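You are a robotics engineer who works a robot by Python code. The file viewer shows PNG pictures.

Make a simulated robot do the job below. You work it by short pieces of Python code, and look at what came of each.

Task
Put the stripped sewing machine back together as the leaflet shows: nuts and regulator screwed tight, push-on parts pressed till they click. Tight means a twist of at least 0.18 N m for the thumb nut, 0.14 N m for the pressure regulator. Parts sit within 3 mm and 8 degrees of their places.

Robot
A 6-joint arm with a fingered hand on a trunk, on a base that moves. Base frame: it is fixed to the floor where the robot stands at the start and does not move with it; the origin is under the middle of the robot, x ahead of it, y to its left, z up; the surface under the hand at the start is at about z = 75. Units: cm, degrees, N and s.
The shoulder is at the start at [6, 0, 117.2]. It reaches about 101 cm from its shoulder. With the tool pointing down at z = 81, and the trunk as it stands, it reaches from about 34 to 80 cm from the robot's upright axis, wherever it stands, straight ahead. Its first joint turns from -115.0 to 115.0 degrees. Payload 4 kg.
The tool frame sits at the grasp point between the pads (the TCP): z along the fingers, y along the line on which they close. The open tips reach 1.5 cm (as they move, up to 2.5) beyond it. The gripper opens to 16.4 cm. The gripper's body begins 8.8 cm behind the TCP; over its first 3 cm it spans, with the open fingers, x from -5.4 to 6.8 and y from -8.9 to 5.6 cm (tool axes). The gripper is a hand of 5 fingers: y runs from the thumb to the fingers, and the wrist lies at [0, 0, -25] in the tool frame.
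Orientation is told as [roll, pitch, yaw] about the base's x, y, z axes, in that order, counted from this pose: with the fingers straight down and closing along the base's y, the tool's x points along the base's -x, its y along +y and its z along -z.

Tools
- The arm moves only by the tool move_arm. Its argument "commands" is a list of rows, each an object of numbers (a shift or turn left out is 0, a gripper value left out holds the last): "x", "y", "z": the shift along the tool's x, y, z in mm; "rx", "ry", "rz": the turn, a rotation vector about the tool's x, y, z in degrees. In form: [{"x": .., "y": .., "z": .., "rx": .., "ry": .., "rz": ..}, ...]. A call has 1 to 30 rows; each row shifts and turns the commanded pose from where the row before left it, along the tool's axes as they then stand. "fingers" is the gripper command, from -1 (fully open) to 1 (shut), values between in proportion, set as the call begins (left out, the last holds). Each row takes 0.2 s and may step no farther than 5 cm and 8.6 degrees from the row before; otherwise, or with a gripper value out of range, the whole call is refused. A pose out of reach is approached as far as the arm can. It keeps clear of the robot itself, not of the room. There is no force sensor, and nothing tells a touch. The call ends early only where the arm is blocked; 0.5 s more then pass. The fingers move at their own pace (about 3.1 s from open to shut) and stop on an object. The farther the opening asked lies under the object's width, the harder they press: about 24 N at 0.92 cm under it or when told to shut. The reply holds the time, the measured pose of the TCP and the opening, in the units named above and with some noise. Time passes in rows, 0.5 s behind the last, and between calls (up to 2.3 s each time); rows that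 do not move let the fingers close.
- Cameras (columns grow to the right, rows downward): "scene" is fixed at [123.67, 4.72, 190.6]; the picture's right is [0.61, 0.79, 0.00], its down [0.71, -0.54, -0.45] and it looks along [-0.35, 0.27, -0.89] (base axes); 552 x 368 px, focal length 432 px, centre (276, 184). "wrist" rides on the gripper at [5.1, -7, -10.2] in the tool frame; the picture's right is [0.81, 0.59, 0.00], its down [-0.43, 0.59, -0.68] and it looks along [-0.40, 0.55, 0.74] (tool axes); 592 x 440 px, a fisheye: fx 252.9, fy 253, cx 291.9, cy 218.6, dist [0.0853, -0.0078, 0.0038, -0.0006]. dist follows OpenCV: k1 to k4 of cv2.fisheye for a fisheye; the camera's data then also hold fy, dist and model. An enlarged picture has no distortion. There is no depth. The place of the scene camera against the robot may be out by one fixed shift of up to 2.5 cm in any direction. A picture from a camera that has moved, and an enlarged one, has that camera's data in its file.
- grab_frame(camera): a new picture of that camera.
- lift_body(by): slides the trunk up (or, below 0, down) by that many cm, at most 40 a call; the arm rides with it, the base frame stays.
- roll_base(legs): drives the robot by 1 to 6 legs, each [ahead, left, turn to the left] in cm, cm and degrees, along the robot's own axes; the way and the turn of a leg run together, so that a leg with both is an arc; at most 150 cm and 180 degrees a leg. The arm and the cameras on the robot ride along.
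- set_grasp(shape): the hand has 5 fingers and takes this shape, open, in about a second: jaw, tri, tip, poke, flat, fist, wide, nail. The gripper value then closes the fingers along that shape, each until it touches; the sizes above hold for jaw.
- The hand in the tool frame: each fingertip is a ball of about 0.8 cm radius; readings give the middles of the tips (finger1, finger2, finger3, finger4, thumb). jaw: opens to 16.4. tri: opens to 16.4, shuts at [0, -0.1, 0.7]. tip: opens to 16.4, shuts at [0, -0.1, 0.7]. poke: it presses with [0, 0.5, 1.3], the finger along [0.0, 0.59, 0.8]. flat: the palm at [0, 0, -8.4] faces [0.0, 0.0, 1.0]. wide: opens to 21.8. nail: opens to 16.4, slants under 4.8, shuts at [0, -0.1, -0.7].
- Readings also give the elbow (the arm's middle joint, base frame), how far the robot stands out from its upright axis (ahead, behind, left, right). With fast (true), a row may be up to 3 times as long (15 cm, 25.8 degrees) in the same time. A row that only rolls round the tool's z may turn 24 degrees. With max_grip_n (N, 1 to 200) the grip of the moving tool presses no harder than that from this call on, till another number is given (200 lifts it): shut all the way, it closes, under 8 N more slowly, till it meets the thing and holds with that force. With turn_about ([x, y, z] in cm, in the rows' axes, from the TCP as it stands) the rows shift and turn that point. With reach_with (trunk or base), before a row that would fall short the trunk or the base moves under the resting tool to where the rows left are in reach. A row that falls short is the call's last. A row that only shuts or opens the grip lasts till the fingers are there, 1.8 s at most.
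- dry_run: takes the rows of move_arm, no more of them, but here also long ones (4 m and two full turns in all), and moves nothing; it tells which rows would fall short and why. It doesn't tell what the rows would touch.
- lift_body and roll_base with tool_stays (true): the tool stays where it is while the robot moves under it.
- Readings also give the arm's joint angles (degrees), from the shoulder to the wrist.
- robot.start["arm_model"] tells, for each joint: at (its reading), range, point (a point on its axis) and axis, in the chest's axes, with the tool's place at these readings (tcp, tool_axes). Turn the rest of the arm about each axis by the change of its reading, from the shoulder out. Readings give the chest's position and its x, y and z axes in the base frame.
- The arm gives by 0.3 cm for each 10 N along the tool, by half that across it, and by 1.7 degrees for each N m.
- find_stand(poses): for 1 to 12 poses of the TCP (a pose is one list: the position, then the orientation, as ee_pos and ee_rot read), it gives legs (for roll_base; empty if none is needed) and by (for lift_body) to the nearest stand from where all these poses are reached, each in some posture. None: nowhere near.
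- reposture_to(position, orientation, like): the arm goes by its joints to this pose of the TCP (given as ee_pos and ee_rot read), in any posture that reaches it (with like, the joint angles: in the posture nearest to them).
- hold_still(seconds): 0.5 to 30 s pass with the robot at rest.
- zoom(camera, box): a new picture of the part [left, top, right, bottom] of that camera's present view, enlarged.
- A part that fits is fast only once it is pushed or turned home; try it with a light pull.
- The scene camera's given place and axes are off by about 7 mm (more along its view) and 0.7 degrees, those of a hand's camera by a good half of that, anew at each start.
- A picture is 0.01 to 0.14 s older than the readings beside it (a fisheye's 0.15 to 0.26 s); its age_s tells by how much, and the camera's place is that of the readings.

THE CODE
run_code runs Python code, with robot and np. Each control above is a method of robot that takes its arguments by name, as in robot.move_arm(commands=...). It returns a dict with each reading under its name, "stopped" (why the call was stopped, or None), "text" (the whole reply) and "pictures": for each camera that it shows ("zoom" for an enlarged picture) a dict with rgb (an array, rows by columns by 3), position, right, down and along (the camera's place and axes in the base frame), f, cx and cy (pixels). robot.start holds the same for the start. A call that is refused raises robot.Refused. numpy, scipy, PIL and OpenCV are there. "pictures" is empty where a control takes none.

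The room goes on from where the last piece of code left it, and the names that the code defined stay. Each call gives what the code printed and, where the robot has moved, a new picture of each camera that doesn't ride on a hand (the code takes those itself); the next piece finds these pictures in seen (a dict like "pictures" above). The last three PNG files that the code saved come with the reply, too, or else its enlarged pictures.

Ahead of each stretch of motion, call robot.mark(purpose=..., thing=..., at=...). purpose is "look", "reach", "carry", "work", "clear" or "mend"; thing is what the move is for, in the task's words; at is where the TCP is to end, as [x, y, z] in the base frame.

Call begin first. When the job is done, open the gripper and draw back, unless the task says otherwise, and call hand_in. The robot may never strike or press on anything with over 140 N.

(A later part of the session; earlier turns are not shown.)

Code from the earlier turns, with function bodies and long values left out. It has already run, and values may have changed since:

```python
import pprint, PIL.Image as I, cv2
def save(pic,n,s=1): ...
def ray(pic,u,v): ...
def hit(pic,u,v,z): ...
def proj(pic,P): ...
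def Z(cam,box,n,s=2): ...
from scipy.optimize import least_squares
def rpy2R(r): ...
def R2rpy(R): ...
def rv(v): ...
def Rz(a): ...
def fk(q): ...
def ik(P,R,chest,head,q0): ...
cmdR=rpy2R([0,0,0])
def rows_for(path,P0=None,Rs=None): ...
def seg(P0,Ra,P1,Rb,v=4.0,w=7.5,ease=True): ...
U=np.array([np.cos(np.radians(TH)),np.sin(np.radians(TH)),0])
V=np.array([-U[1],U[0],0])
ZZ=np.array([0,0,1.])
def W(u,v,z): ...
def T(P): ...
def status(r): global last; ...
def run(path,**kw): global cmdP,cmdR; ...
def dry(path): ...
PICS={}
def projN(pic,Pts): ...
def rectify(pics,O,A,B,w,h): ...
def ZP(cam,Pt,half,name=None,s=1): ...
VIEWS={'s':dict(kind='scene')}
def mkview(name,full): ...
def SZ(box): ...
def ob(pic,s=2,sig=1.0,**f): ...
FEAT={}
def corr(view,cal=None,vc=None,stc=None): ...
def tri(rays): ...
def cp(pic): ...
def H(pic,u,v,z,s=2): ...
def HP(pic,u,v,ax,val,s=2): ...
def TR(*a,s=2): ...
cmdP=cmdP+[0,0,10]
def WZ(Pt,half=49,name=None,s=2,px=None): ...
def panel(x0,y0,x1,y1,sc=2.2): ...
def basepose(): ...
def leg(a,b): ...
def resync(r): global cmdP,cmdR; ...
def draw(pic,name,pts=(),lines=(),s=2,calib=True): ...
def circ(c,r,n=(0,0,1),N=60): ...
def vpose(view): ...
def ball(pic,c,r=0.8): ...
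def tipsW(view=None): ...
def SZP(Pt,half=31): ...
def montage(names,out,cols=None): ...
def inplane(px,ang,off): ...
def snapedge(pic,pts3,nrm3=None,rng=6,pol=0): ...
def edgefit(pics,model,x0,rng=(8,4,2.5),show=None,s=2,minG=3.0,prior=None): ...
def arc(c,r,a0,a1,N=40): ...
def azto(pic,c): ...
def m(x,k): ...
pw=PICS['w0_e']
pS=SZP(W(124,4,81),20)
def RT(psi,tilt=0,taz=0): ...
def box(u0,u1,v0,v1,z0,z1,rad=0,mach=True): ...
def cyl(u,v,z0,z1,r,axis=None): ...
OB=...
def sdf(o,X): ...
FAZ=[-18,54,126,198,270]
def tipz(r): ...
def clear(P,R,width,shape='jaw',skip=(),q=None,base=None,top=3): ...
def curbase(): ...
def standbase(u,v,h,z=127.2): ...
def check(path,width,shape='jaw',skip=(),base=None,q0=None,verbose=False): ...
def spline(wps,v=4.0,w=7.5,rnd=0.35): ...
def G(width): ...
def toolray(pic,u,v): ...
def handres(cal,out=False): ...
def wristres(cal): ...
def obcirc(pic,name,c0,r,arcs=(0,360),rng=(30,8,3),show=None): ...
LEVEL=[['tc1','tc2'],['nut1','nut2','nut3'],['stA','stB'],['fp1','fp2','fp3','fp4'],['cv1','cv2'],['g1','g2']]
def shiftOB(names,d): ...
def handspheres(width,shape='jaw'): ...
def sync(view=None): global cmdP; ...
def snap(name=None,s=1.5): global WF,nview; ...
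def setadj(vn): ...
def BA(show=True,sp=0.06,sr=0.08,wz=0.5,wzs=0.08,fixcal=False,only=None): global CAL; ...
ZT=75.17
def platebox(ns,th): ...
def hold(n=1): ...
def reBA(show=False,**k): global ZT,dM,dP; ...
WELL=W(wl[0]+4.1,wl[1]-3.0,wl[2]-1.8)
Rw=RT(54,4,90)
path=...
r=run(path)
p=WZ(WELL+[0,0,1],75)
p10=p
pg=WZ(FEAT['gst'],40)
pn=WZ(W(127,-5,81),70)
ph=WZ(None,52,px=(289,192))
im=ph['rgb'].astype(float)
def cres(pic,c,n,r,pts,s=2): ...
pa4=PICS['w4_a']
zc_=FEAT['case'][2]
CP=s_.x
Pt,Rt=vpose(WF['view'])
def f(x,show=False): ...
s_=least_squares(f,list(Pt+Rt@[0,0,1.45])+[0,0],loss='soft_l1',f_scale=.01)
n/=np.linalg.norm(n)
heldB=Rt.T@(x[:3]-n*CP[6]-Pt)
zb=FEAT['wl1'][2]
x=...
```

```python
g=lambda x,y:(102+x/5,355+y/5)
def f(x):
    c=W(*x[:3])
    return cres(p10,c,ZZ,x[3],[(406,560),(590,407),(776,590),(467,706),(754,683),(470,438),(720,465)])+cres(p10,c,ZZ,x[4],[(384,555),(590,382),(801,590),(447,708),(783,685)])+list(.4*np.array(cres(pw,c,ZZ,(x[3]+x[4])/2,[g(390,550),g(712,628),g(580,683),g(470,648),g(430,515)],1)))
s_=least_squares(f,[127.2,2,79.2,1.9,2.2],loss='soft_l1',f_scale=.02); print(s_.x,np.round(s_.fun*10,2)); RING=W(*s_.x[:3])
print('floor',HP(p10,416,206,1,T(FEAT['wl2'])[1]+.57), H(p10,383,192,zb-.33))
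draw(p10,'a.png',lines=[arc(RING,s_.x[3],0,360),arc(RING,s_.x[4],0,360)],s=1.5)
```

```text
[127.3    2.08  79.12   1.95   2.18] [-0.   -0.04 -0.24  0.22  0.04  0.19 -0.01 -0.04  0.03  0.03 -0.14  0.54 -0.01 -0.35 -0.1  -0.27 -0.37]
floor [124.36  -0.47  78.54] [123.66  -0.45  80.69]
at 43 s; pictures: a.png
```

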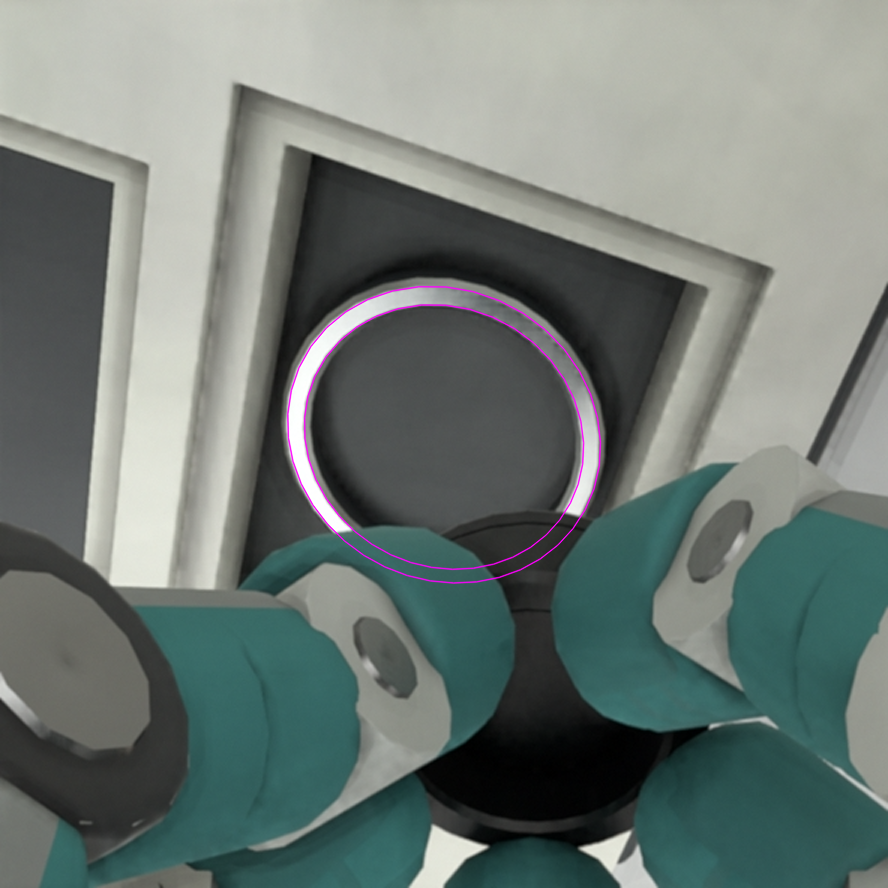

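```python
def place(target,held,R): return target-R@held
Rw2=cmdR
P1=place(RING+[0,0,2.2],heldB,Rw2); P2=place(RING+[0,0,.4],heldB,Rw2)
path=spline([(P1,Rw2),(P2,Rw2)],v=1.3); check(path,2.2,skip=['bed'])
r=run(path); print(r['fingertips'])
w=snap(); p=WZ(None,75,px=(289,185)); Pt,Rt=vpose(WF['view']); draw(p,'a.png',list(FEAT),lines=[arc(RING,1.95,0,360)],s=2); print('bottom',T(Pt+Rt@heldB))
```

```text
ikerr 0.00 q end [ -37.   53.    0.   87.   -4.   37. -103.] j6 [37. 39.] maxstep 2.0 [(0.8, 'head', 'f4'), (2.5, 'foot', 'f4'), (3.1, 'arm', 'cam'), (3.1, 'tstud', 'cam')]
t 44.3 stop None T [127.26   2.16  82.31] err(uvz) [0.02 0.   0.03] rot [-3.5, -2.2, -14.3] rerr [-0.22  0.21  0.02] w 1.86 q [-37.0, 52.2, 0.0, 87.8, -4.4, 36.7, -102.8]
[[1.92, -0.58, 0.71], [1.09, 1.6, 0.69], [-1.13, 1.54, 0.73], [-1.81, -0.42, 0.78], [0.09, -1.64, 0.73]]
bottom [127.25   2.03  79.53]
at 44 s; pictures: scene, a.png
```

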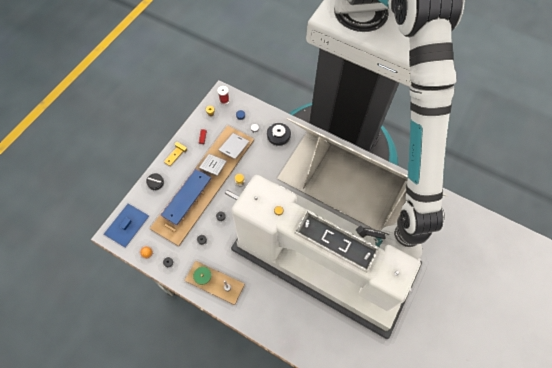

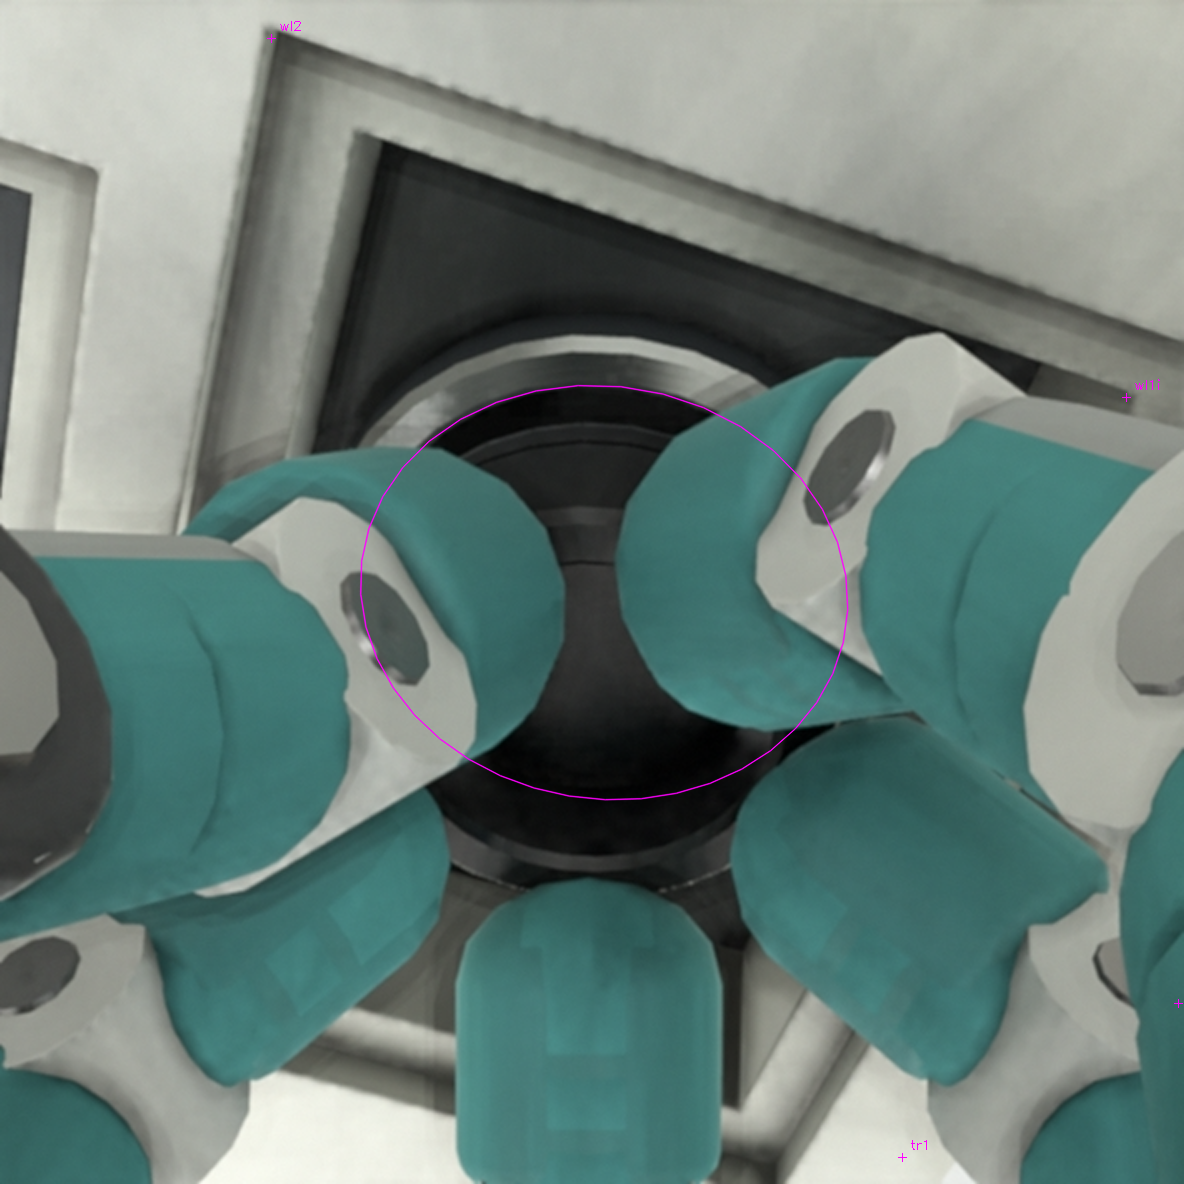

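```python
r=run(spline([(cmdP+W(0,.03,-.55),cmdR)],v=.3)); print(r['fingertips'])
w=snap(); p=WZ(None,75,px=(289,185)); Pt,Rt=vpose(WF['view']); draw(p,'a.png',list(FEAT),lines=[arc(RING,1.95,0,360)],s=1.5); print('bottom',T(Pt+Rt@heldB))
```

```text
t 45.0 stop None T [127.29   2.    82.1 ] err(uvz) [ 0.04 -0.19  0.37] rot [-3.4, -2.4, -14.2] rerr [-0.17 -0.01  0.13] w 1.87 q [-37.0, 52.7, 0.0, 87.4, -4.3, 36.6, -103.0]
[[1.91, -0.74, 0.68], [1.09, 1.6, 0.69], [-1.05, 1.56, 0.63], [-1.78, -0.58, 0.75], [0.0, -1.69, 0.63]]
bottom [127.31   1.95  79.32]
at 45 s; pictures: scene, a.png
```

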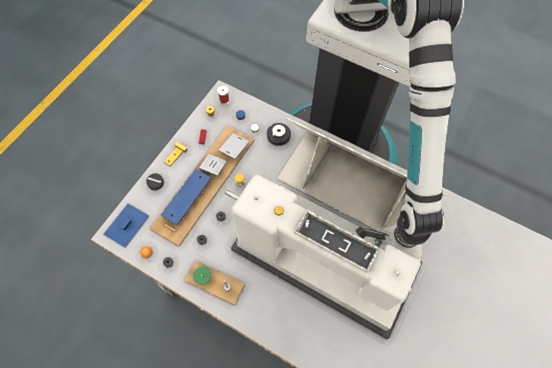

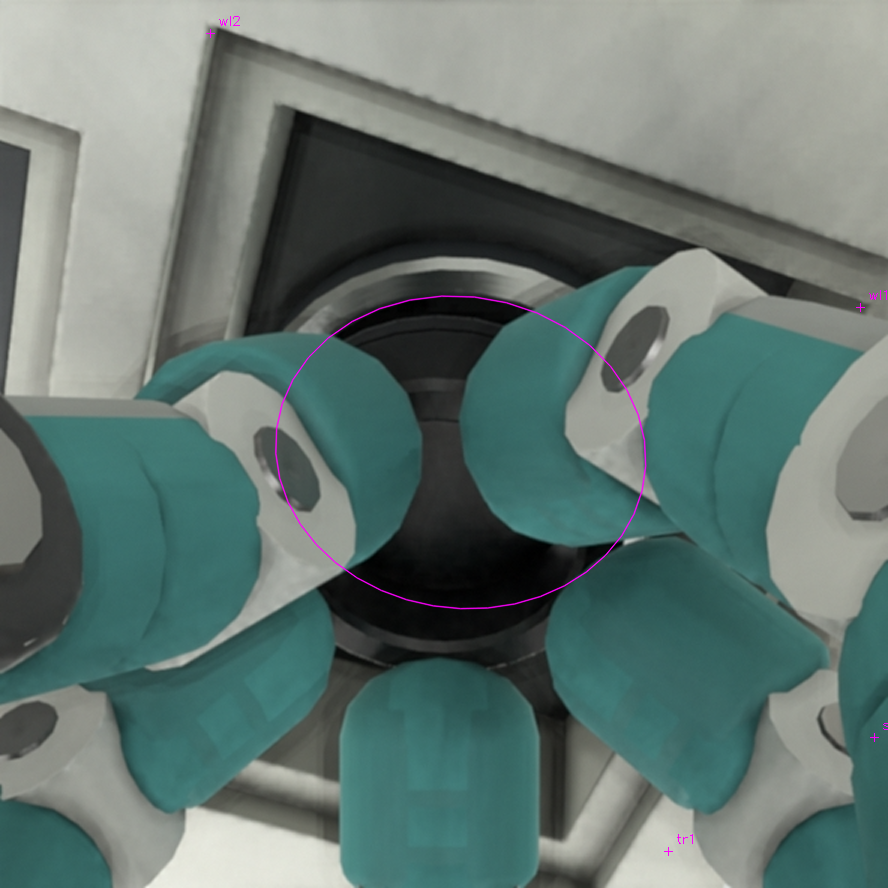

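```python
r=run(spline([(cmdP+W(0,0,.42),cmdR)],v=.5)); print(r['fingertips'])
w=snap(); p=WZ(None,75,px=(289,185)); Pt,Rt=vpose(WF['view']); draw(p,'t0.png',lines=[arc(RING,1.95,0,360)],s=1.2); print('bottom',T(Pt+Rt@heldB))
r=run(hold(),fingers=G(2.6)); print(r['fingertips'])
w=snap(); p=WZ(None,75,px=(289,185)); draw(p,'t1.png',lines=[arc(RING,1.95,0,360)],s=1.2); montage(['t0.png','t1.png'],'a.png')
```

```text
t 45.5 stop None T [127.33   2.09  82.12] err(uvz) [ 0.09 -0.1  -0.03] rot [-3.4, -2.4, -14.2] rerr [-0.17 -0.01  0.13] w 1.86 q [-37.0, 52.3, 0.0, 87.7, -4.3, 36.6, -102.8]
[[1.91, -0.74, 0.68], [1.09, 1.6, 0.69], [-1.05, 1.56, 0.63], [-1.78, -0.58, 0.75], [0.0, -1.69, 0.63]]
bottom [127.28   2.    79.33]
t 46.6 stop None T [127.31   2.14  82.11] err(uvz) [ 0.07 -0.05 -0.04] rot [-3.5, -2.3, -14.3] rerr [-0.24  0.11  0.02] w 2.6 q [-37.0, 52.3, 0.0, 87.8, -4.4, 36.5, -102.8]
[[2.0, -0.63, 0.7], [1.08, 1.6, 0.6], [-1.21, 1.73, 0.72], [-2.0, -0.7, 0.56], [0.04, -2.08, 0.69]]
at 47 s; pictures: scene, a.png
```

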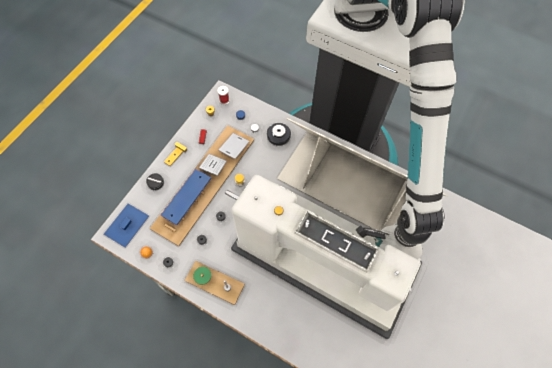

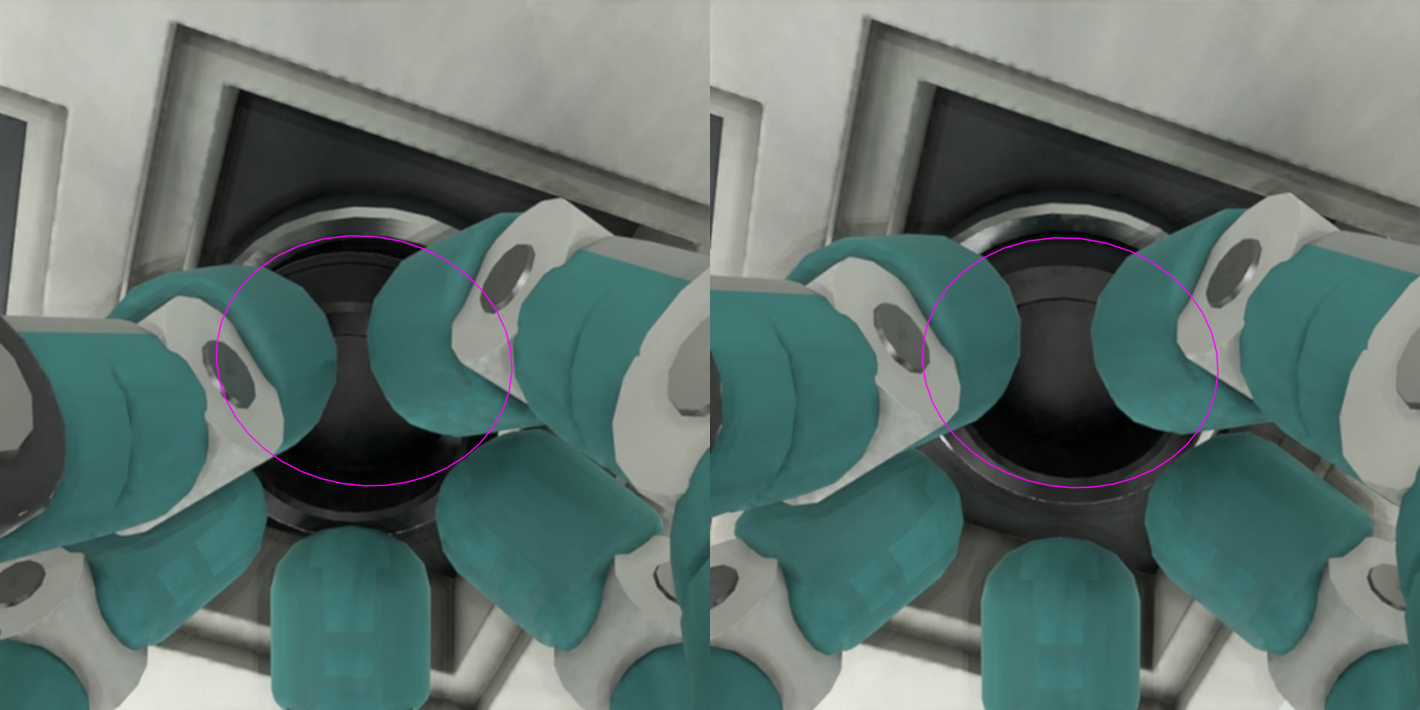

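```python
def gam(pic,name,g=.55,s=2):
    q=dict(pic); q['rgb']=255*(pic['rgb'].astype(float)/255)**g; return q
p14=WZ(None,75,px=(289,175)); draw(gam(p14,None),'a.png',list(FEAT),lines=[arc(RING+[0,0,.7],1.42,0,360)],s=2)
```

```text
at 47 s; pictures: a.png
```

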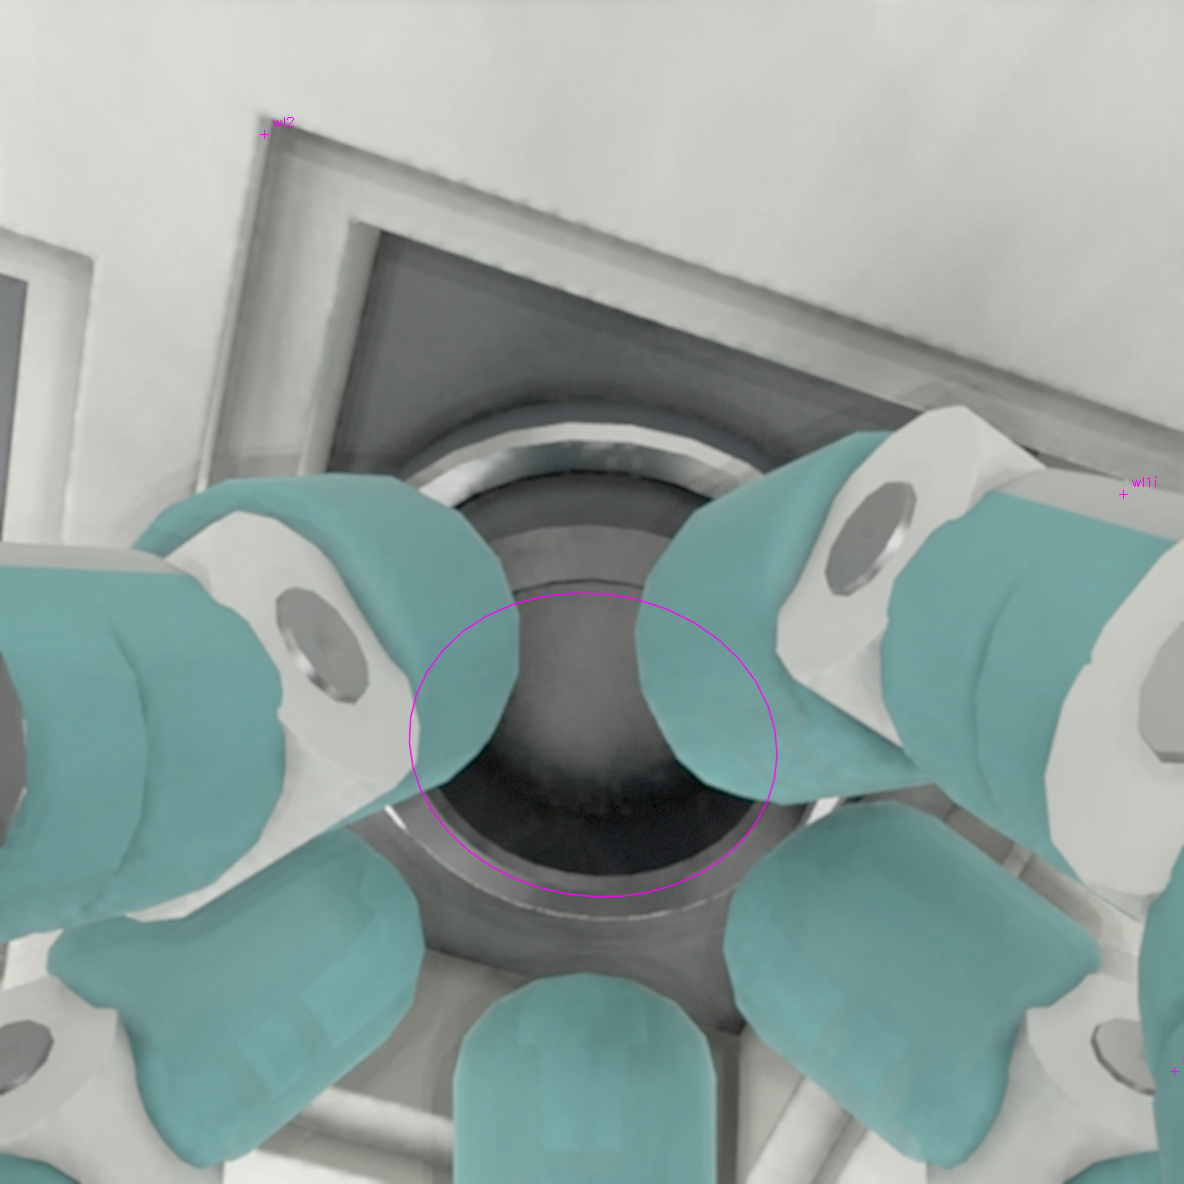

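```python
ob(p14,wl2=(261,115),nr1=(95,259),wl2i=(352,216),nd1=(27,281)); ob(p10,nr1=(199,219),nd1=(152,244))
robot.mark(purpose='clear',thing='bobbin case',at=list(map(float,W(126,6.3,89))))
path=spline([(cmdP+W(0,.3,2.5),cmdR),(W(125.5,6.3,89),cmdR)],v=3); check(path,2.6,skip=['bed'])
r=run(path)
w=snap(); p15=WZ(RING+[0,0,1],60); draw(gam(p15,None,.7),'a.png',list(FEAT),s=2)
```

```text
ikerr 0.00 q end [ -38.   40.    0.   99.   -4.   38. -102.] j6 [38. 38.] maxstep 5.0 [(1.0, 'head', 'f4'), (2.0, 'leaf', 'palm'), (2.6, 'foot', 'f4'), (3.2, 'arm', 'cam')]
t 48.1 stop None T [125.45   6.33  89.06] err(uvz) [-0.05  0.03  0.06] rot [-3.5, -2.4, -14.3] rerr [-0.27  0.02  0.02] w 2.65 q [-38.2, 39.4, 0.0, 99.7, -4.4, 37.7, -101.6]
at 48 s; pictures: scene, a.png
```

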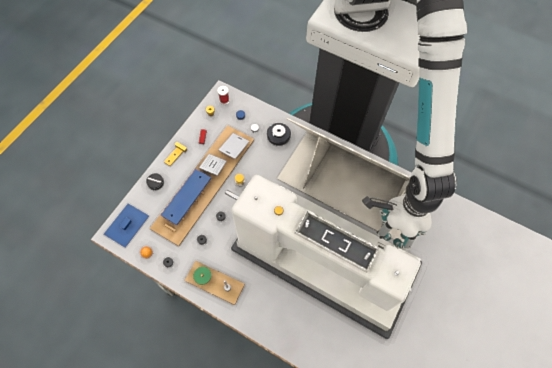

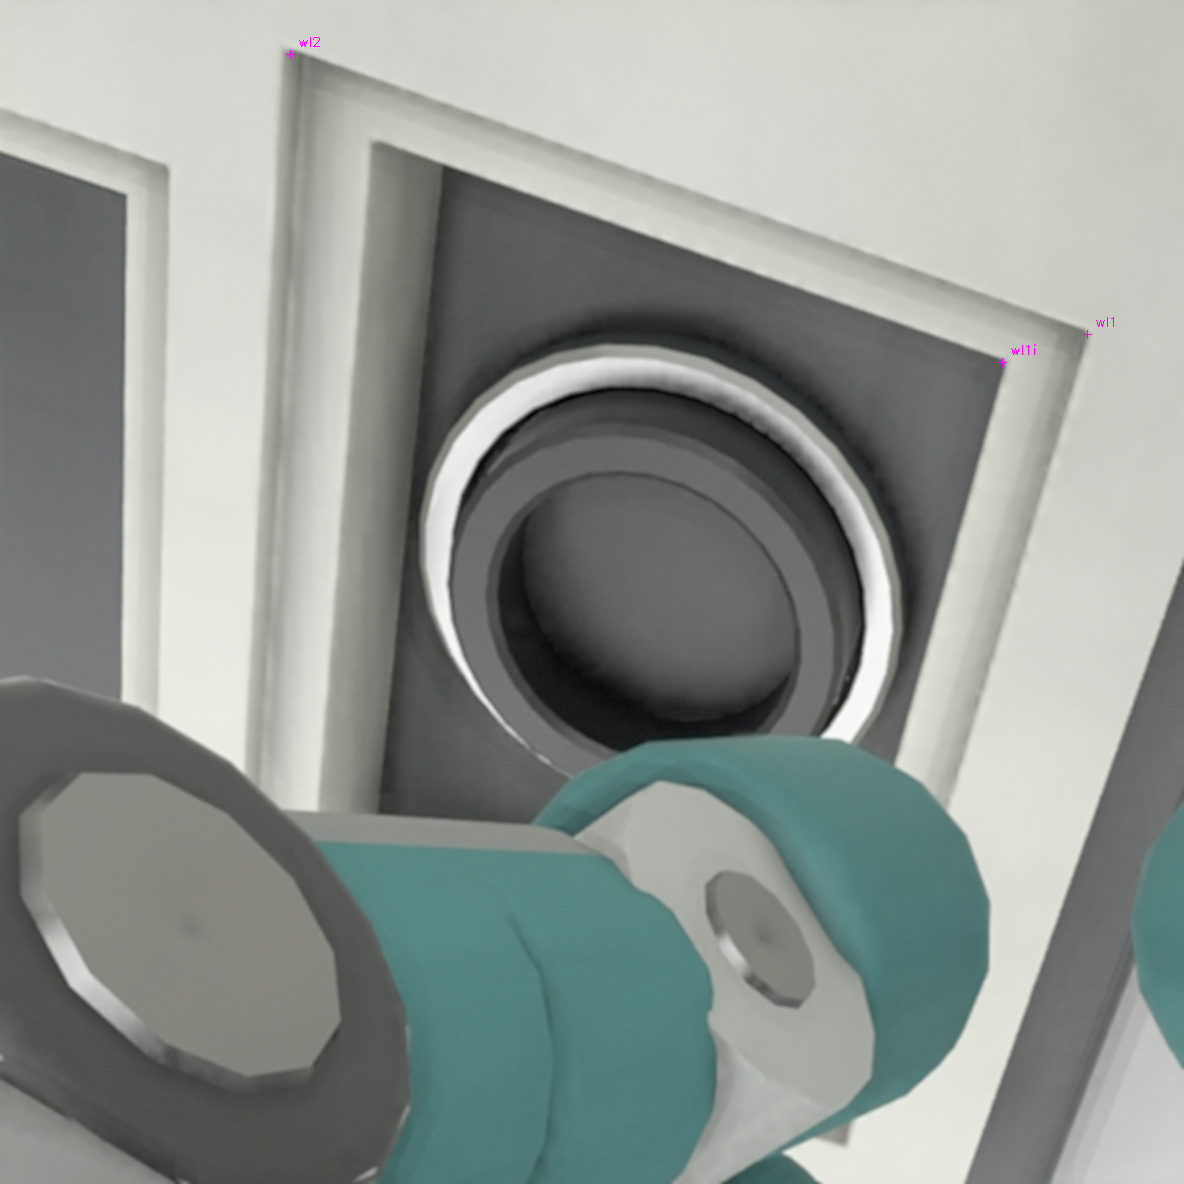

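```python
ob(p15,wl2=(282,44),wl1=(1089,330),wl1i=(1006,363),wl2i=(371,139),nr1=(169,166),nd1=(127,194))
reBA(['wl1','wl2','wl2i','nr1','nd1']); sync()
def f(x):
    c=W(*x[:3]); k=W(*x[5:8])
    return (cres(p10,c,ZZ,x[3],[(406,560),(590,407),(776,590),(467,706),(754,683),(470,438),(720,465)])+cres(p10,c,ZZ,x[4],[(384,555),(590,382),(801,590),(447,708),(783,685)])
     +list(.4*np.array(cres(pw,c,ZZ,(x[3]+x[4])/2,[g(390,550),g(712,628),g(580,683),g(470,648),g(430,515)],1)))
     +cres(p15,c,ZZ,x[3],[(620,388),(865,630),(447,560),(780,447),(500,428)])+cres(p15,c,ZZ,x[4],[(620,358),(892,630),(425,540)])+cres(p14,c,ZZ,x[3],[(590,469)])+cres(p14,c,ZZ,x[4],[(590,441)])
     +cres(p15,k,ZZ,1.42,[(620,471),(801,640),(486,595),(530,498),(740,517),(560,737)])+cres(p14,k,ZZ,1.42,[(590,580),(595,893)])+cres(p14,k-[0,0,.1],ZZ,1.32,[(595,875),(460,822),(730,826)])+list((x[5:7]-x[:2])*.2))
s_=least_squares(f,[127.2,2,79.2,1.9,2.2,127.2,2,79.9],loss='soft_l1',f_scale=.02); print(s_.x,np.round(abs(s_.fun).max()*10,2)); RING=W(*s_.x[:3]); CASETOP=W(*s_.x[5:8])
vi=T(FEAT['wl2i'])[1]; print('floor',HP(p15,442,167,1,vi+.01),HP(p15,379,810,1,vi+.08),HP(p10,416,206,1,vi+.01),HP(p14,380,231,1,vi+.01))
x=edgefit([PICS['w4_b'],PICS['w1_a']],lambda x,k:[arc(W(*x[:3]),x[3],0,360),arc(W(*x[:3])-[0,0,x[4]],x[3],azto([PICS['w4_b'],PICS['w1_a']][k],FEAT['bob'])-50,azto([PICS['w4_b'],PICS['w1_a']][k],FEAT['bob'])+50)],list(T(FEAT['bob']))+[1.25,1.1],rng=(3,2),show='a.png',s=3); print(ZT)
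```

```text
cost 35.3 cal [ 0.01  0.41  0.97  0.08  0.05  0.04  0.6   1.22 -0.28 -0.11 -0.67 -0.44] sd wt [0.03 0.04 0.07] last view [ 0.01  0.01 -0.06  0.    0.    0.02]
nd1 [124.72  -2.32  80.55] w10:0.0 w14:0.0 w10:0.0 w15:0.1
nr1 [124.22  -1.84  81.01] w10:0.1 w14:0.0 w10:0.0 w15:0.1
wl1 [123.05   5.07  81.  ] w0:0.2 s:0.1 w10:0.0 w15:0.0
wl2 [123.11  -1.06  81.01] w10:0.1 w0:0.1 w10:0.1 w14:0.0 w15:0.1
wl2i [123.67  -0.5   80.56] w10:0.2 w14:0.1 w15:0.1
sync [ 0.03  0.02 -0.04]
[127.22   2.06  79.25   1.94   2.17 127.15   2.07  80.02] 0.67
floor [124.39  -0.49  78.55] [130.87  -0.42  78.52] [124.34  -0.49  78.53] [124.59  -0.49  78.35]
fit [74.27 21.59 76.05  1.26  0.8 ] n 160 inl 158 med 0.19
74.82575507843626
at 48 s; pictures: a.png
```

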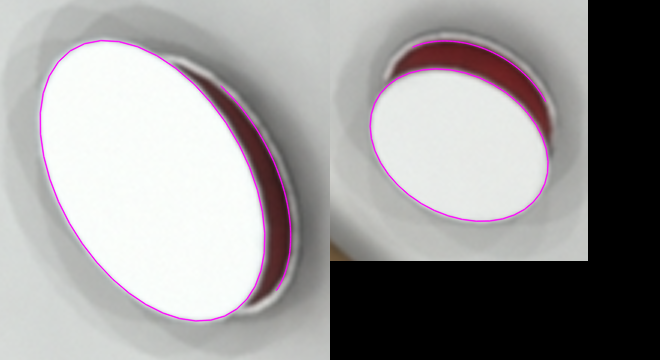

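```python
robot.mark(purpose='work',thing='bobbin case',at=list(map(float,CASETOP+[0,0,.5])))
r=robot.set_grasp(shape='poke'); status(r); print(r['fingertips'])
w=snap('a.png',1.5); ps=SZP(cmdP+[0,0,6],30); draw(ps,'b.png',lines=[ball(ps,t) for t in tipsW()],s=2)
```

```text
t 49.7 stop None T [125.45   6.33  89.07] err(uvz) [-0.08  0.01  0.11] rot [-3.5, -2.4, -14.3] rerr [-0.27  0.02  0.02] w 0.0 q [-38.2, 39.4, 0.0, 99.6, -4.4, 37.7, -101.6]
[[2.38, -0.66, -2.86], [1.44, 2.15, -3.1], [-1.41, 2.07, -2.82], [-2.41, -0.76, -2.91], [-0.03, 0.08, 0.65]]
at 50 s; pictures: scene, a.png, b.png
```

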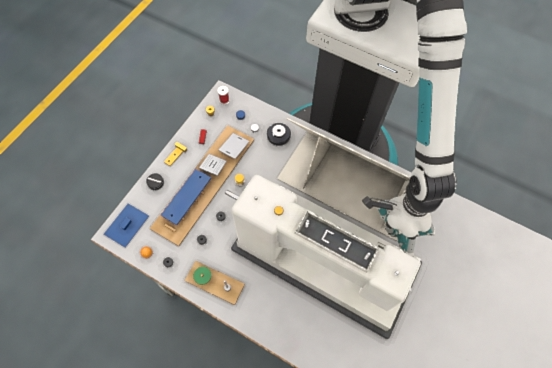

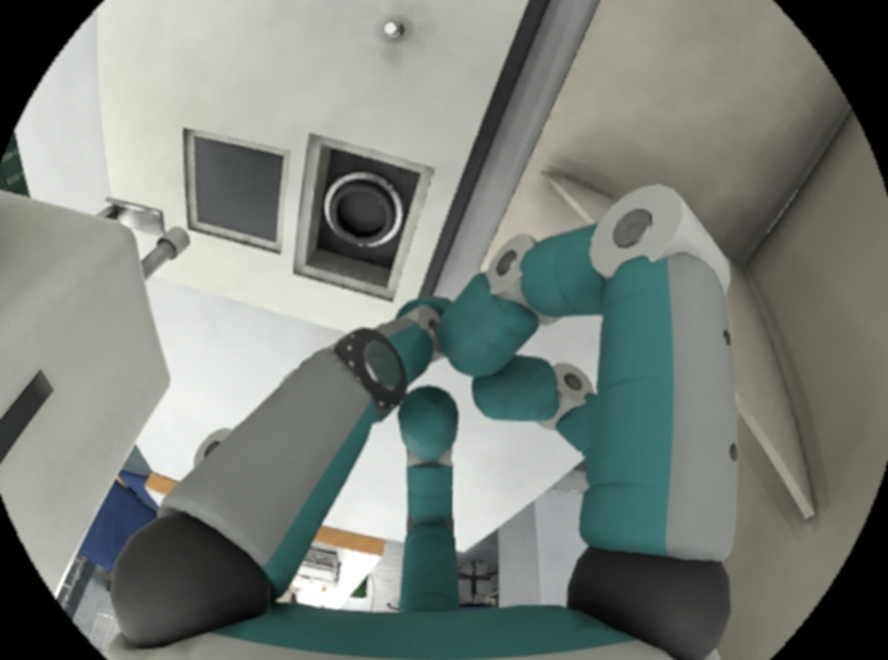

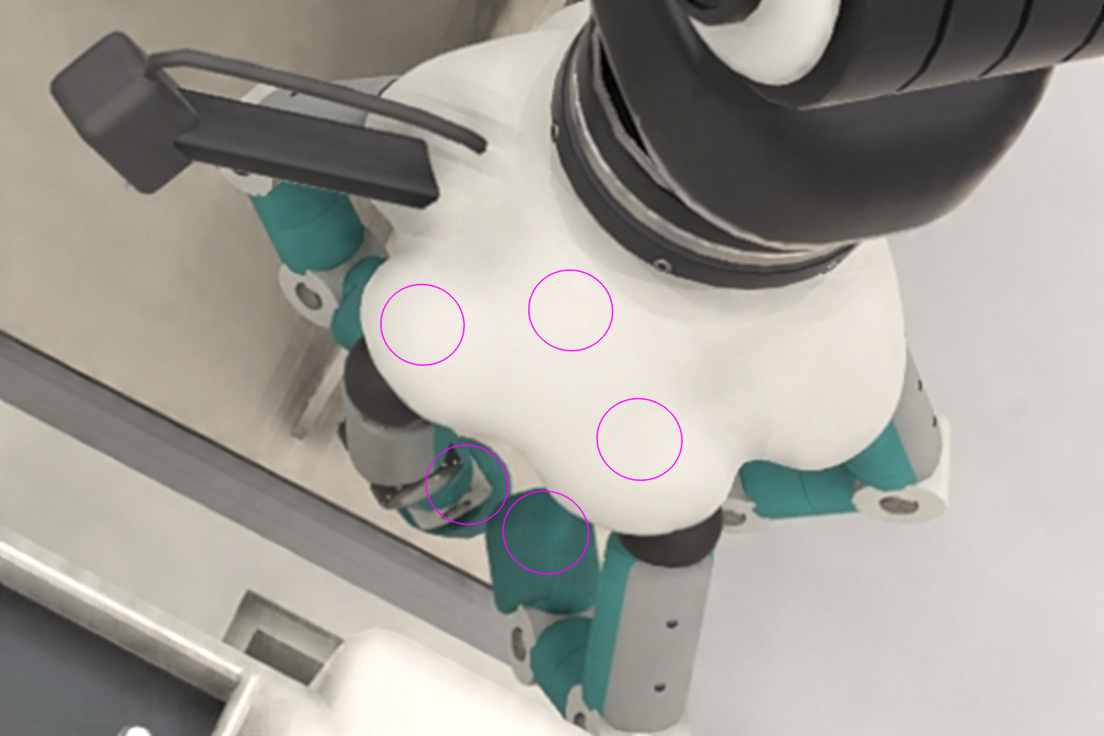

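```python
pk=WZ(RING+[0,0,1],60); PICS['case_before']=pk
_hs=handspheres
def handspheres(width,shape='jaw'):
    if shape!='poke':
        Sp,lab=_hs(width,shape); r=width/2+.8; ex=[]
        for i,a in enumerate(FAZ):
            if shape!='jaw' and i in (0,3): continue
            rn=r+np.interp(r,[.8,1.9,3.5,6,9],[-.44,-.25,0,.4,.9]); ex.append((rn*np.cos(np.radians(a)),rn*np.sin(np.radians(a)),np.interp(r,[.8,3.5,6,9],[1.6,1.7,1.6,1.2]),.13))
        return np.r_[Sp,ex],lab+['nail']*len(ex)
    Sp,lab=_hs(0); k=[i for i,l in enumerate(lab) if l in('palm','flange','wrist','cam')]; S_=[tuple(Sp[i])+(lab[i],) for i in k]
    for i,a in enumerate(FAZ):
        e=np.array([np.cos(np.radians(a)),np.sin(np.radians(a))]); J=[(4.5,-9),(7.4,-4.9),(4.9,-2.9),(2.5,-2.9)] if i<4 else [(4.5,-9),(3.3,-4.1),(1.4,-1.3),(-.08,.65)]
        for k in range(3):
            for t in np.linspace(0,1,5)[:-1]:
                p=np.array(J[k])*(1-t)+np.array(J[k+1])*t; S_.append((*(e*p[0]),p[1],1.05 if k<2 else .9,'f%d'%(i+1)))
        S_.append((*(e*J[3][0]),J[3][1],.8,'tip%d'%(i+1)))
    return np.array([s[:4] for s in S_]),[s[4] for s in S_]
OB['foot']=box(126.4,128.2,-9.8,-4.2,84.8,91)
Rp=RT(54,5,90); nailT=np.array([0,-.05,1.76]); Pc=place(CASETOP-[0,0,1.0],nailT,Rp)
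path=spline([(W(127,5.2,84),Rp),(Pc+W(0,.1,2.5),Rp),(Pc+[0,0,.3],Rp)],v=2.5); check(path+[(Pc-[0,0,.4],Rp)],0,'poke',skip=['bed'])
r=run(path); print(r['fingertips'][4])
for k in range(3):
    r=run(spline([(cmdP-[0,0,.5],Rp)])); print(r['fingertips'][4])
w=snap(); p=WZ(RING+[0,0,1],75); draw(gam(p,None,.7),'a.png',list(FEAT),lines=[arc(CASETOP,1.42,0,360)],s=1.5)
```

```text
ikerr 0.00 q end [ -37.   55.    0.   87.   -6.   34. -102.] j6 [34. 37.] maxstep 4.0 [(0.5, 'head', 'f4'), (2.0, 'foot', 'palm'), (2.6, 'leaf', 'palm'), (2.7, 'plate', 'tip5')]
t 51.1 stop None T [127.11   2.41  81.16] err(uvz) [-0.07  0.14  0.09] rot [-4.3, -2.8, -14.2] rerr [-0.21  0.19  0.08] w 0.0 q [-37.3, 53.1, 0.0, 88.3, -5.6, 34.8, -101.5]
[0.03, -0.02, 0.56]
t 51.6 stop None T [127.1    2.32  80.69] err(uvz) [-0.08  0.06  0.12] rot [-4.2, -2.7, -14.3] rerr [-0.09  0.27 -0.01] w 0.0 q [-37.3, 53.7, 0.0, 88.0, -5.7, 34.4, -101.4]
[0.03, 0.13, 0.61]
t 52.2 stop None T [127.11   2.32  80.59] err(uvz) [-0.07  0.05  0.52] rot [-4.2, -2.9, -14.3] rerr [-0.14  0.07 -0.01] w 0.0 q [-37.2, 54.0, 0.0, 87.8, -5.9, 34.3, -101.3]
[0.05, 0.18, 0.52]
t 52.7 stop None T [127.14   2.1   80.5 ] err(uvz) [-0.04 -0.16  0.93] rot [-4.4, -3.0, -14.2] rerr [-0.36  0.02  0.08] w 0.0 q [-37.2, 54.3, 0.0, 87.4, -5.9, 34.3, -101.3]
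[-0.02, 0.39, 0.31]
at 53 s; pictures: scene, a.png
```

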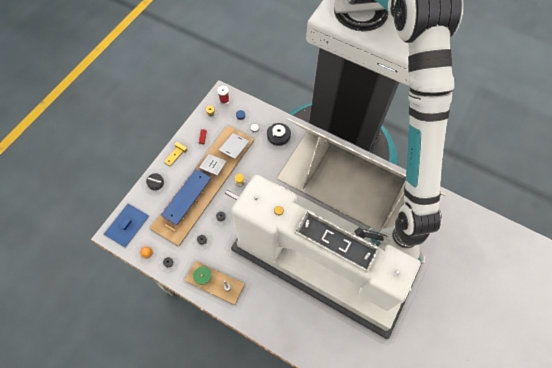

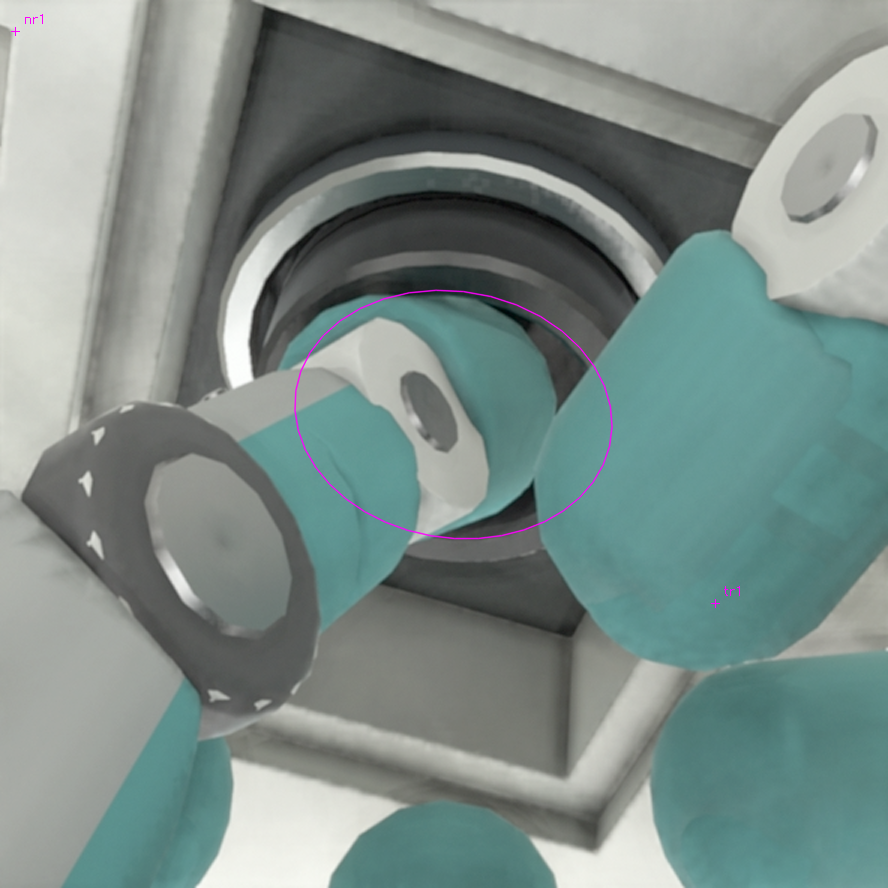

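```python
robot.mark(purpose='clear',thing='bobbin case',at=list(map(float,W(125.5,6.3,89))))
v16=VIEWS[pk['view']]['cmd']
path=spline([(Pc+W(0,.1,2.5),Rp),(W(127,5.2,84.2),Rp),v16],v=3); check(path,0,'poke',skip=['bed'])
r=run(path)
w=snap(); pk2=WZ(RING+[0,0,1],60)
def well_diff(a,b,out,c=None,half=5,z=None,n=700):
    c=RING if c is None else c; ims=[rectify([cp(p)],c-half*U+half*V,2*half*U,-2*half*V,n,n) for p in (a,b)]
    I.fromarray(np.concatenate([(255*(i/255.)**.7).astype(np.uint8) for i in ims],1)).save(out)
well_diff(pk,pk2,'a.png',half=3.2)
def casefit(p):
    x=edgefit([p],lambda x,k:[arc(W(x[0],x[1],T(RING)[2]),2.17,90,270),arc(W(x[0],x[1],T(RING)[2]),1.94,120,220)],T(RING)[:2],rng=(4,2,1.5))
    y=edgefit([p],lambda y,k:[arc(W(y[0],y[1],80.0),1.42,110,200),arc(W(y[0],y[1],79.9),1.32,-60,40)],T(CASETOP)[:2],rng=(5,3,1.5)); print('   case - ring',y-x)
casefit(pk); casefit(pk2)
```

```text
ikerr 0.00 q end [ -38.   40.    0.   99.   -4.   38. -102.] j6 [35. 38.] maxstep 5.0 [(0.6, 'head', 'f4'), (2.0, 'leaf', 'palm'), (2.1, 'foot', 'palm'), (2.6, 'gusB4', 'f2')]
t 54.1 stop None T [125.57   6.24  89.03] err(uvz) [ 0.04 -0.08  0.07] rot [-3.4, -2.2, -14.3] rerr [-0.12  0.19  0.03] w 0.0 q [-38.2, 39.7, 0.0, 99.2, -4.3, 38.0, -101.7]
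fit [127.25   2.06] n 80 inl 80 med 0.23
fit [127.2   2.1] n 69 inl 51 med 0.55
   case - ring [-0.05  0.04]
fit [127.19   2.18] n 80 inl 80 med 0.21
fit [127.21   2.23] n 65 inl 56 med 0.29
   case - ring [0.02 0.05]
at 54 s; pictures: scene, a.png
```

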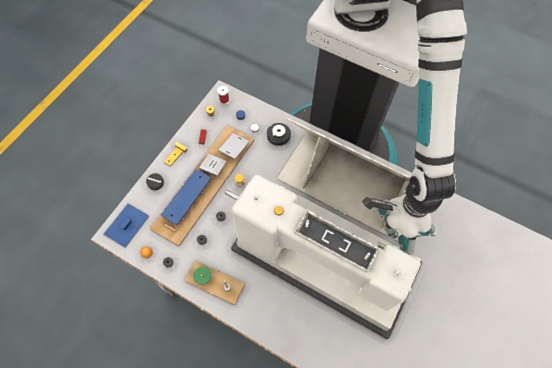

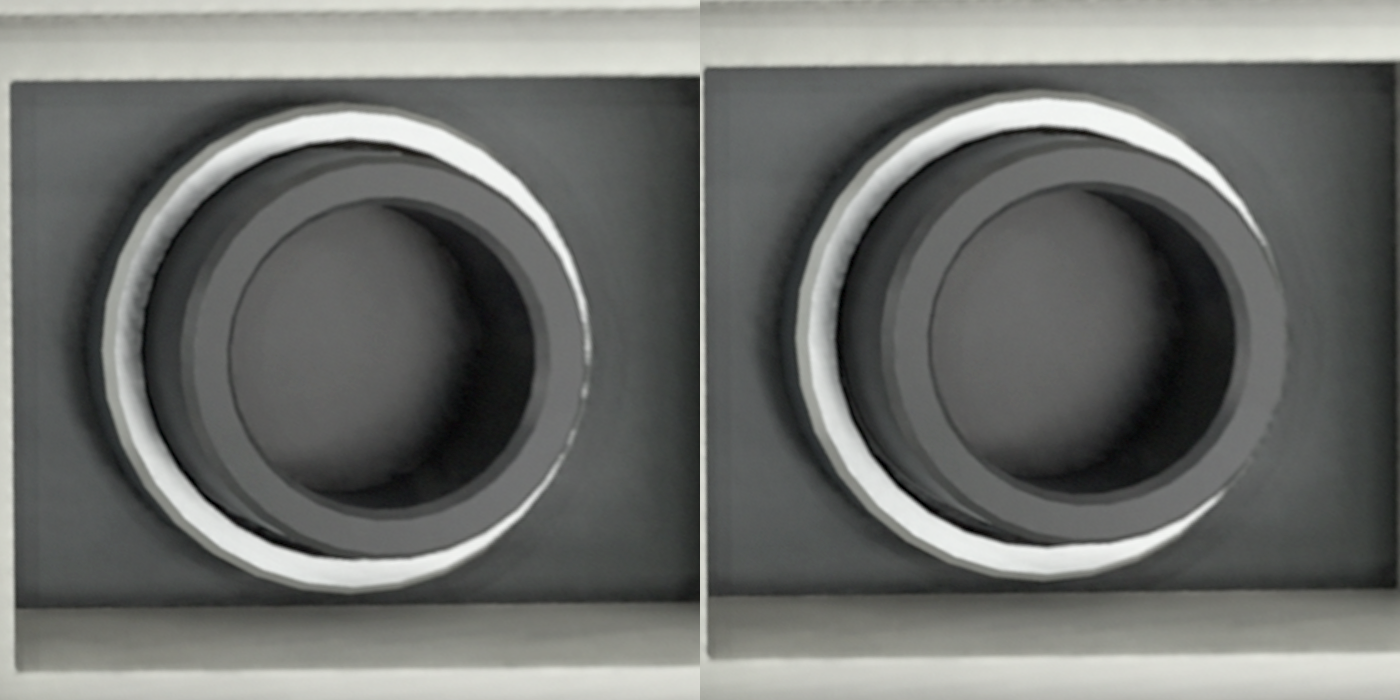

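```python
CASETOP=RING+W(0.02,0.0,.72)
BOB=FEAT['bob']; Rb=RT(54,3,100)
Pb=place(BOB,np.array([0,0,1.42]),Rb)
path=spline([(W(120,5.6,89.5),RT(54,2,90)),(W(84,5.6,90),RT(54,1,90)),(W(76,14,88),Rb),(Pb+[0,0,7],Rb)])
check(path,0,'poke'); check([(Pb+[0,0,7],Rb)],16.4,q0=[30,30,0,130,0,10,-170]); check([(Pb,Rb)],3.6,skip=['p_bob'],q0=[30,30,0,130,0,10,-170])
```

```text
ikerr 0.72 q end [  30.   25.    0.  140.   -1.   12. -172.] j6 [12. 38.] maxstep 6.0 [(1.7, 'pillar', 'f4'), (1.8, 'gusB4', 'f2'), (2.0, 'gusA4', 'f2'), (2.2, 'head', 'f4')]
ikerr 0.72 q end [  30.   25.    0.  140.   -1.   12. -172.] j6 [12. 12.] maxstep 10.0 [(4.2, 'p_spool', 'nail'), (4.8, 'p_hub', 'tip3'), (5.4, 'leaf', 'nail'), (6.1, 'p_wheel', 'tip3')]
ikerr 0.66 q end [  30.   39.    0.  136.   -2.    3. -172.] j6 [3. 3.] maxstep 9.0 [(0.1, 'p_wheel', 'f3'), (0.5, 'p_hub', 'f3'), (0.8, 'table', 'nail'), (1.1, 'p_cap', 'f1')]
at 54 s; pictures: none, as the robot has not moved
```

```python
Rb=RT(15); Pb=place(BOB,np.array([0,0,1.42]),Rb)
path=spline([(W(120,5.6,89.5),RT(54,2,90)),(W(84,5.6,90),RT(50,1,90)),(W(76,14,88),RT(25)),(Pb+[0,0,7],Rb)])
q=check(path,0,'poke'); check([(Pb+[0,0,7],Rb)],16.4,q0=q); check([(Pb,Rb)],3.6,skip=['p_bob'],q0=q)
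robot.mark(purpose='reach',thing='bobbin',at=list(map(float,Pb)))
r=run(path); r=robot.set_grasp(shape='jaw'); status(r)
w=snap(); p=WZ(BOB,45); draw(p,'a.png',list(FEAT),lines=[arc(BOB,1.26,0,360)],s=1.2)
```

```text
ikerr 0.00 q end [  30.   26.    0.  138.   -0.   16. -134.] j6 [16. 38.] maxstep 5.0 [(1.5, 'pillar', 'f4'), (1.8, 'gusB4', 'f2'), (2.0, 'gusA4', 'f2'), (2.2, 'head', 'f4')]
ikerr 0.00 q end [  30.   26.    0.  138.   -0.   16. -134.] j6 [16. 16.] maxstep 0.0 [(5.7, 'p_hub', 'tip3'), (6.2, 'p_sl', 'tip4'), (6.3, 'p_wheel', 'tip3'), (6.7, 'leaf', 'f3')]
ikerr 0.00 q end [  30.   39.    0.  134.   -1.    6. -134.] j6 [6. 6.] maxstep 13.0 [(0.7, 'p_rack', 'tip4'), (0.9, 'p_wheel', 'f3'), (0.9, 'table', 'nail'), (1.4, 'p_sl', 'f4')]
t 57.9 stop None T [74.03 21.73 84.71] err(uvz) [-0.22  0.14  0.2 ] rot [-0.1, -0.2, -53.6] rerr [-0.22 -0.04 -0.2 ] w 0.0 q [30.6, 25.6, 0.0, 138.6, 0.4, 15.6, -134.9]
t 58.8 stop None T [74.06 21.69 84.71] err(uvz) [-0.2   0.09  0.2 ] rot [0.0, -0.1, -53.6] rerr [-0.08 -0.06 -0.2 ] w 15.77 q [30.5, 25.6, 0.0, 138.5, 0.0, 15.7, -134.6]
at 59 s; pictures: scene, a.png
```

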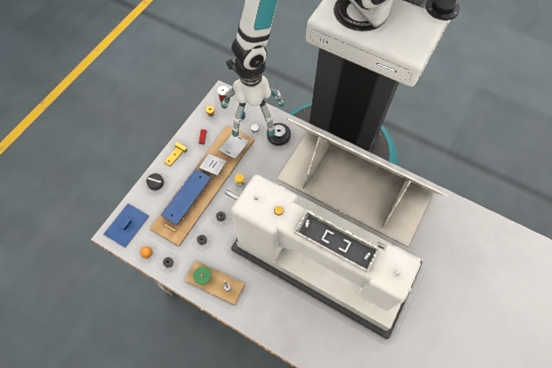

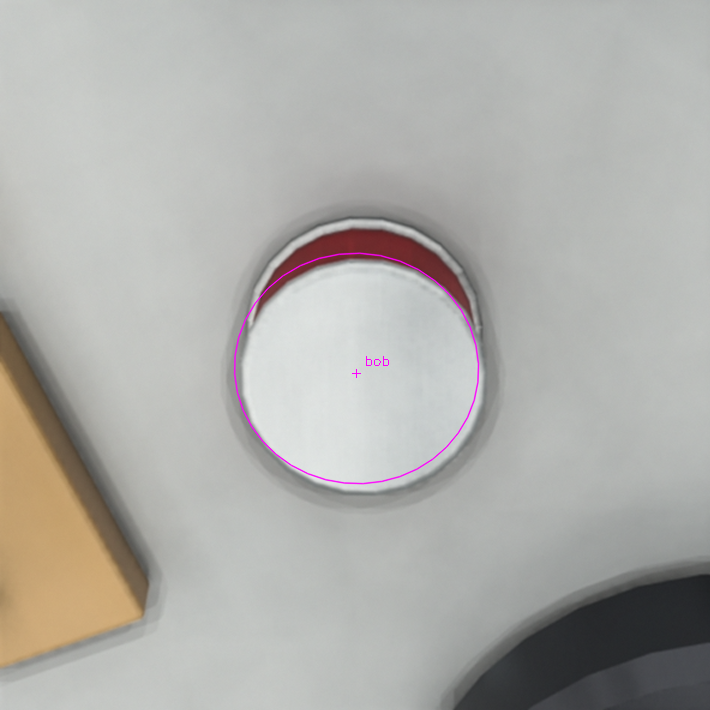

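```python
obcirc(p,'bob',list(T(BOB)),1.26,rng=(10,4,2)); reBA(['bob']); sync(); BOB=FEAT['bob']; Pb=place(BOB,np.array([0,0,1.42]),Rb)
path=spline([(Pb+[0,0,1.8],Rb)],v=.55); check(path,np.maximum(3.7,15.8-1.06*np.arange(1,len(path)+1)),skip=['p_bob'])
r=run(path,fingers=G(3.7)); print(r['fingertips'])
w=snap(); p=WZ(BOB,55); draw(p,'a.png',lines=[arc(BOB,1.26,0,360)],s=1.2)
```

```text
fit [74.31 21.65 76.18] n 56 inl 44 med 0.49
cost 35.8 cal [ 0.02  0.4   0.97  0.07  0.05  0.05  0.58  1.21 -0.31 -0.1  -0.67 -0.46] sd wt [0.03 0.04 0.07] last view [-0.02 -0.04 -0.01 -0.02  0.01 -0.01]
bob [74.28 21.62 76.11] w0:0.2 w1:0.4 w4:0.4 w5:0.3 w6:0.2 w19:0.0
sync [-0.19  0.02  0.16]
ikerr 0.00 q end [  30.   36.    0.  136.   -1.    9. -133.] j6 [ 9. 16.] maxstep 1.0 [(1.8, 'p_wheel', 'nail'), (2.0, 'p_rack', 'nail'), (2.4, 'p_hub', 'f3'), (2.5, 'p_sl', 'nail')]
t 61.5 stop None T [74.48 21.64 79.32] err(uvz) [ 0.2   0.03 -0.01] rot [0.0, -0.1, -53.6] rerr [-0.08 -0.06 -0.2 ] w 3.95 q [30.0, 35.5, 0.0, 136.0, 0.0, 8.3, -134.1]
[[2.35, -0.87, 0.57], [1.5, 2.11, 0.63], [-1.52, 2.14, 0.6], [-2.4, -0.79, 0.56], [-0.03, -2.94, 0.6]]
at 62 s; pictures: scene, a.png
```

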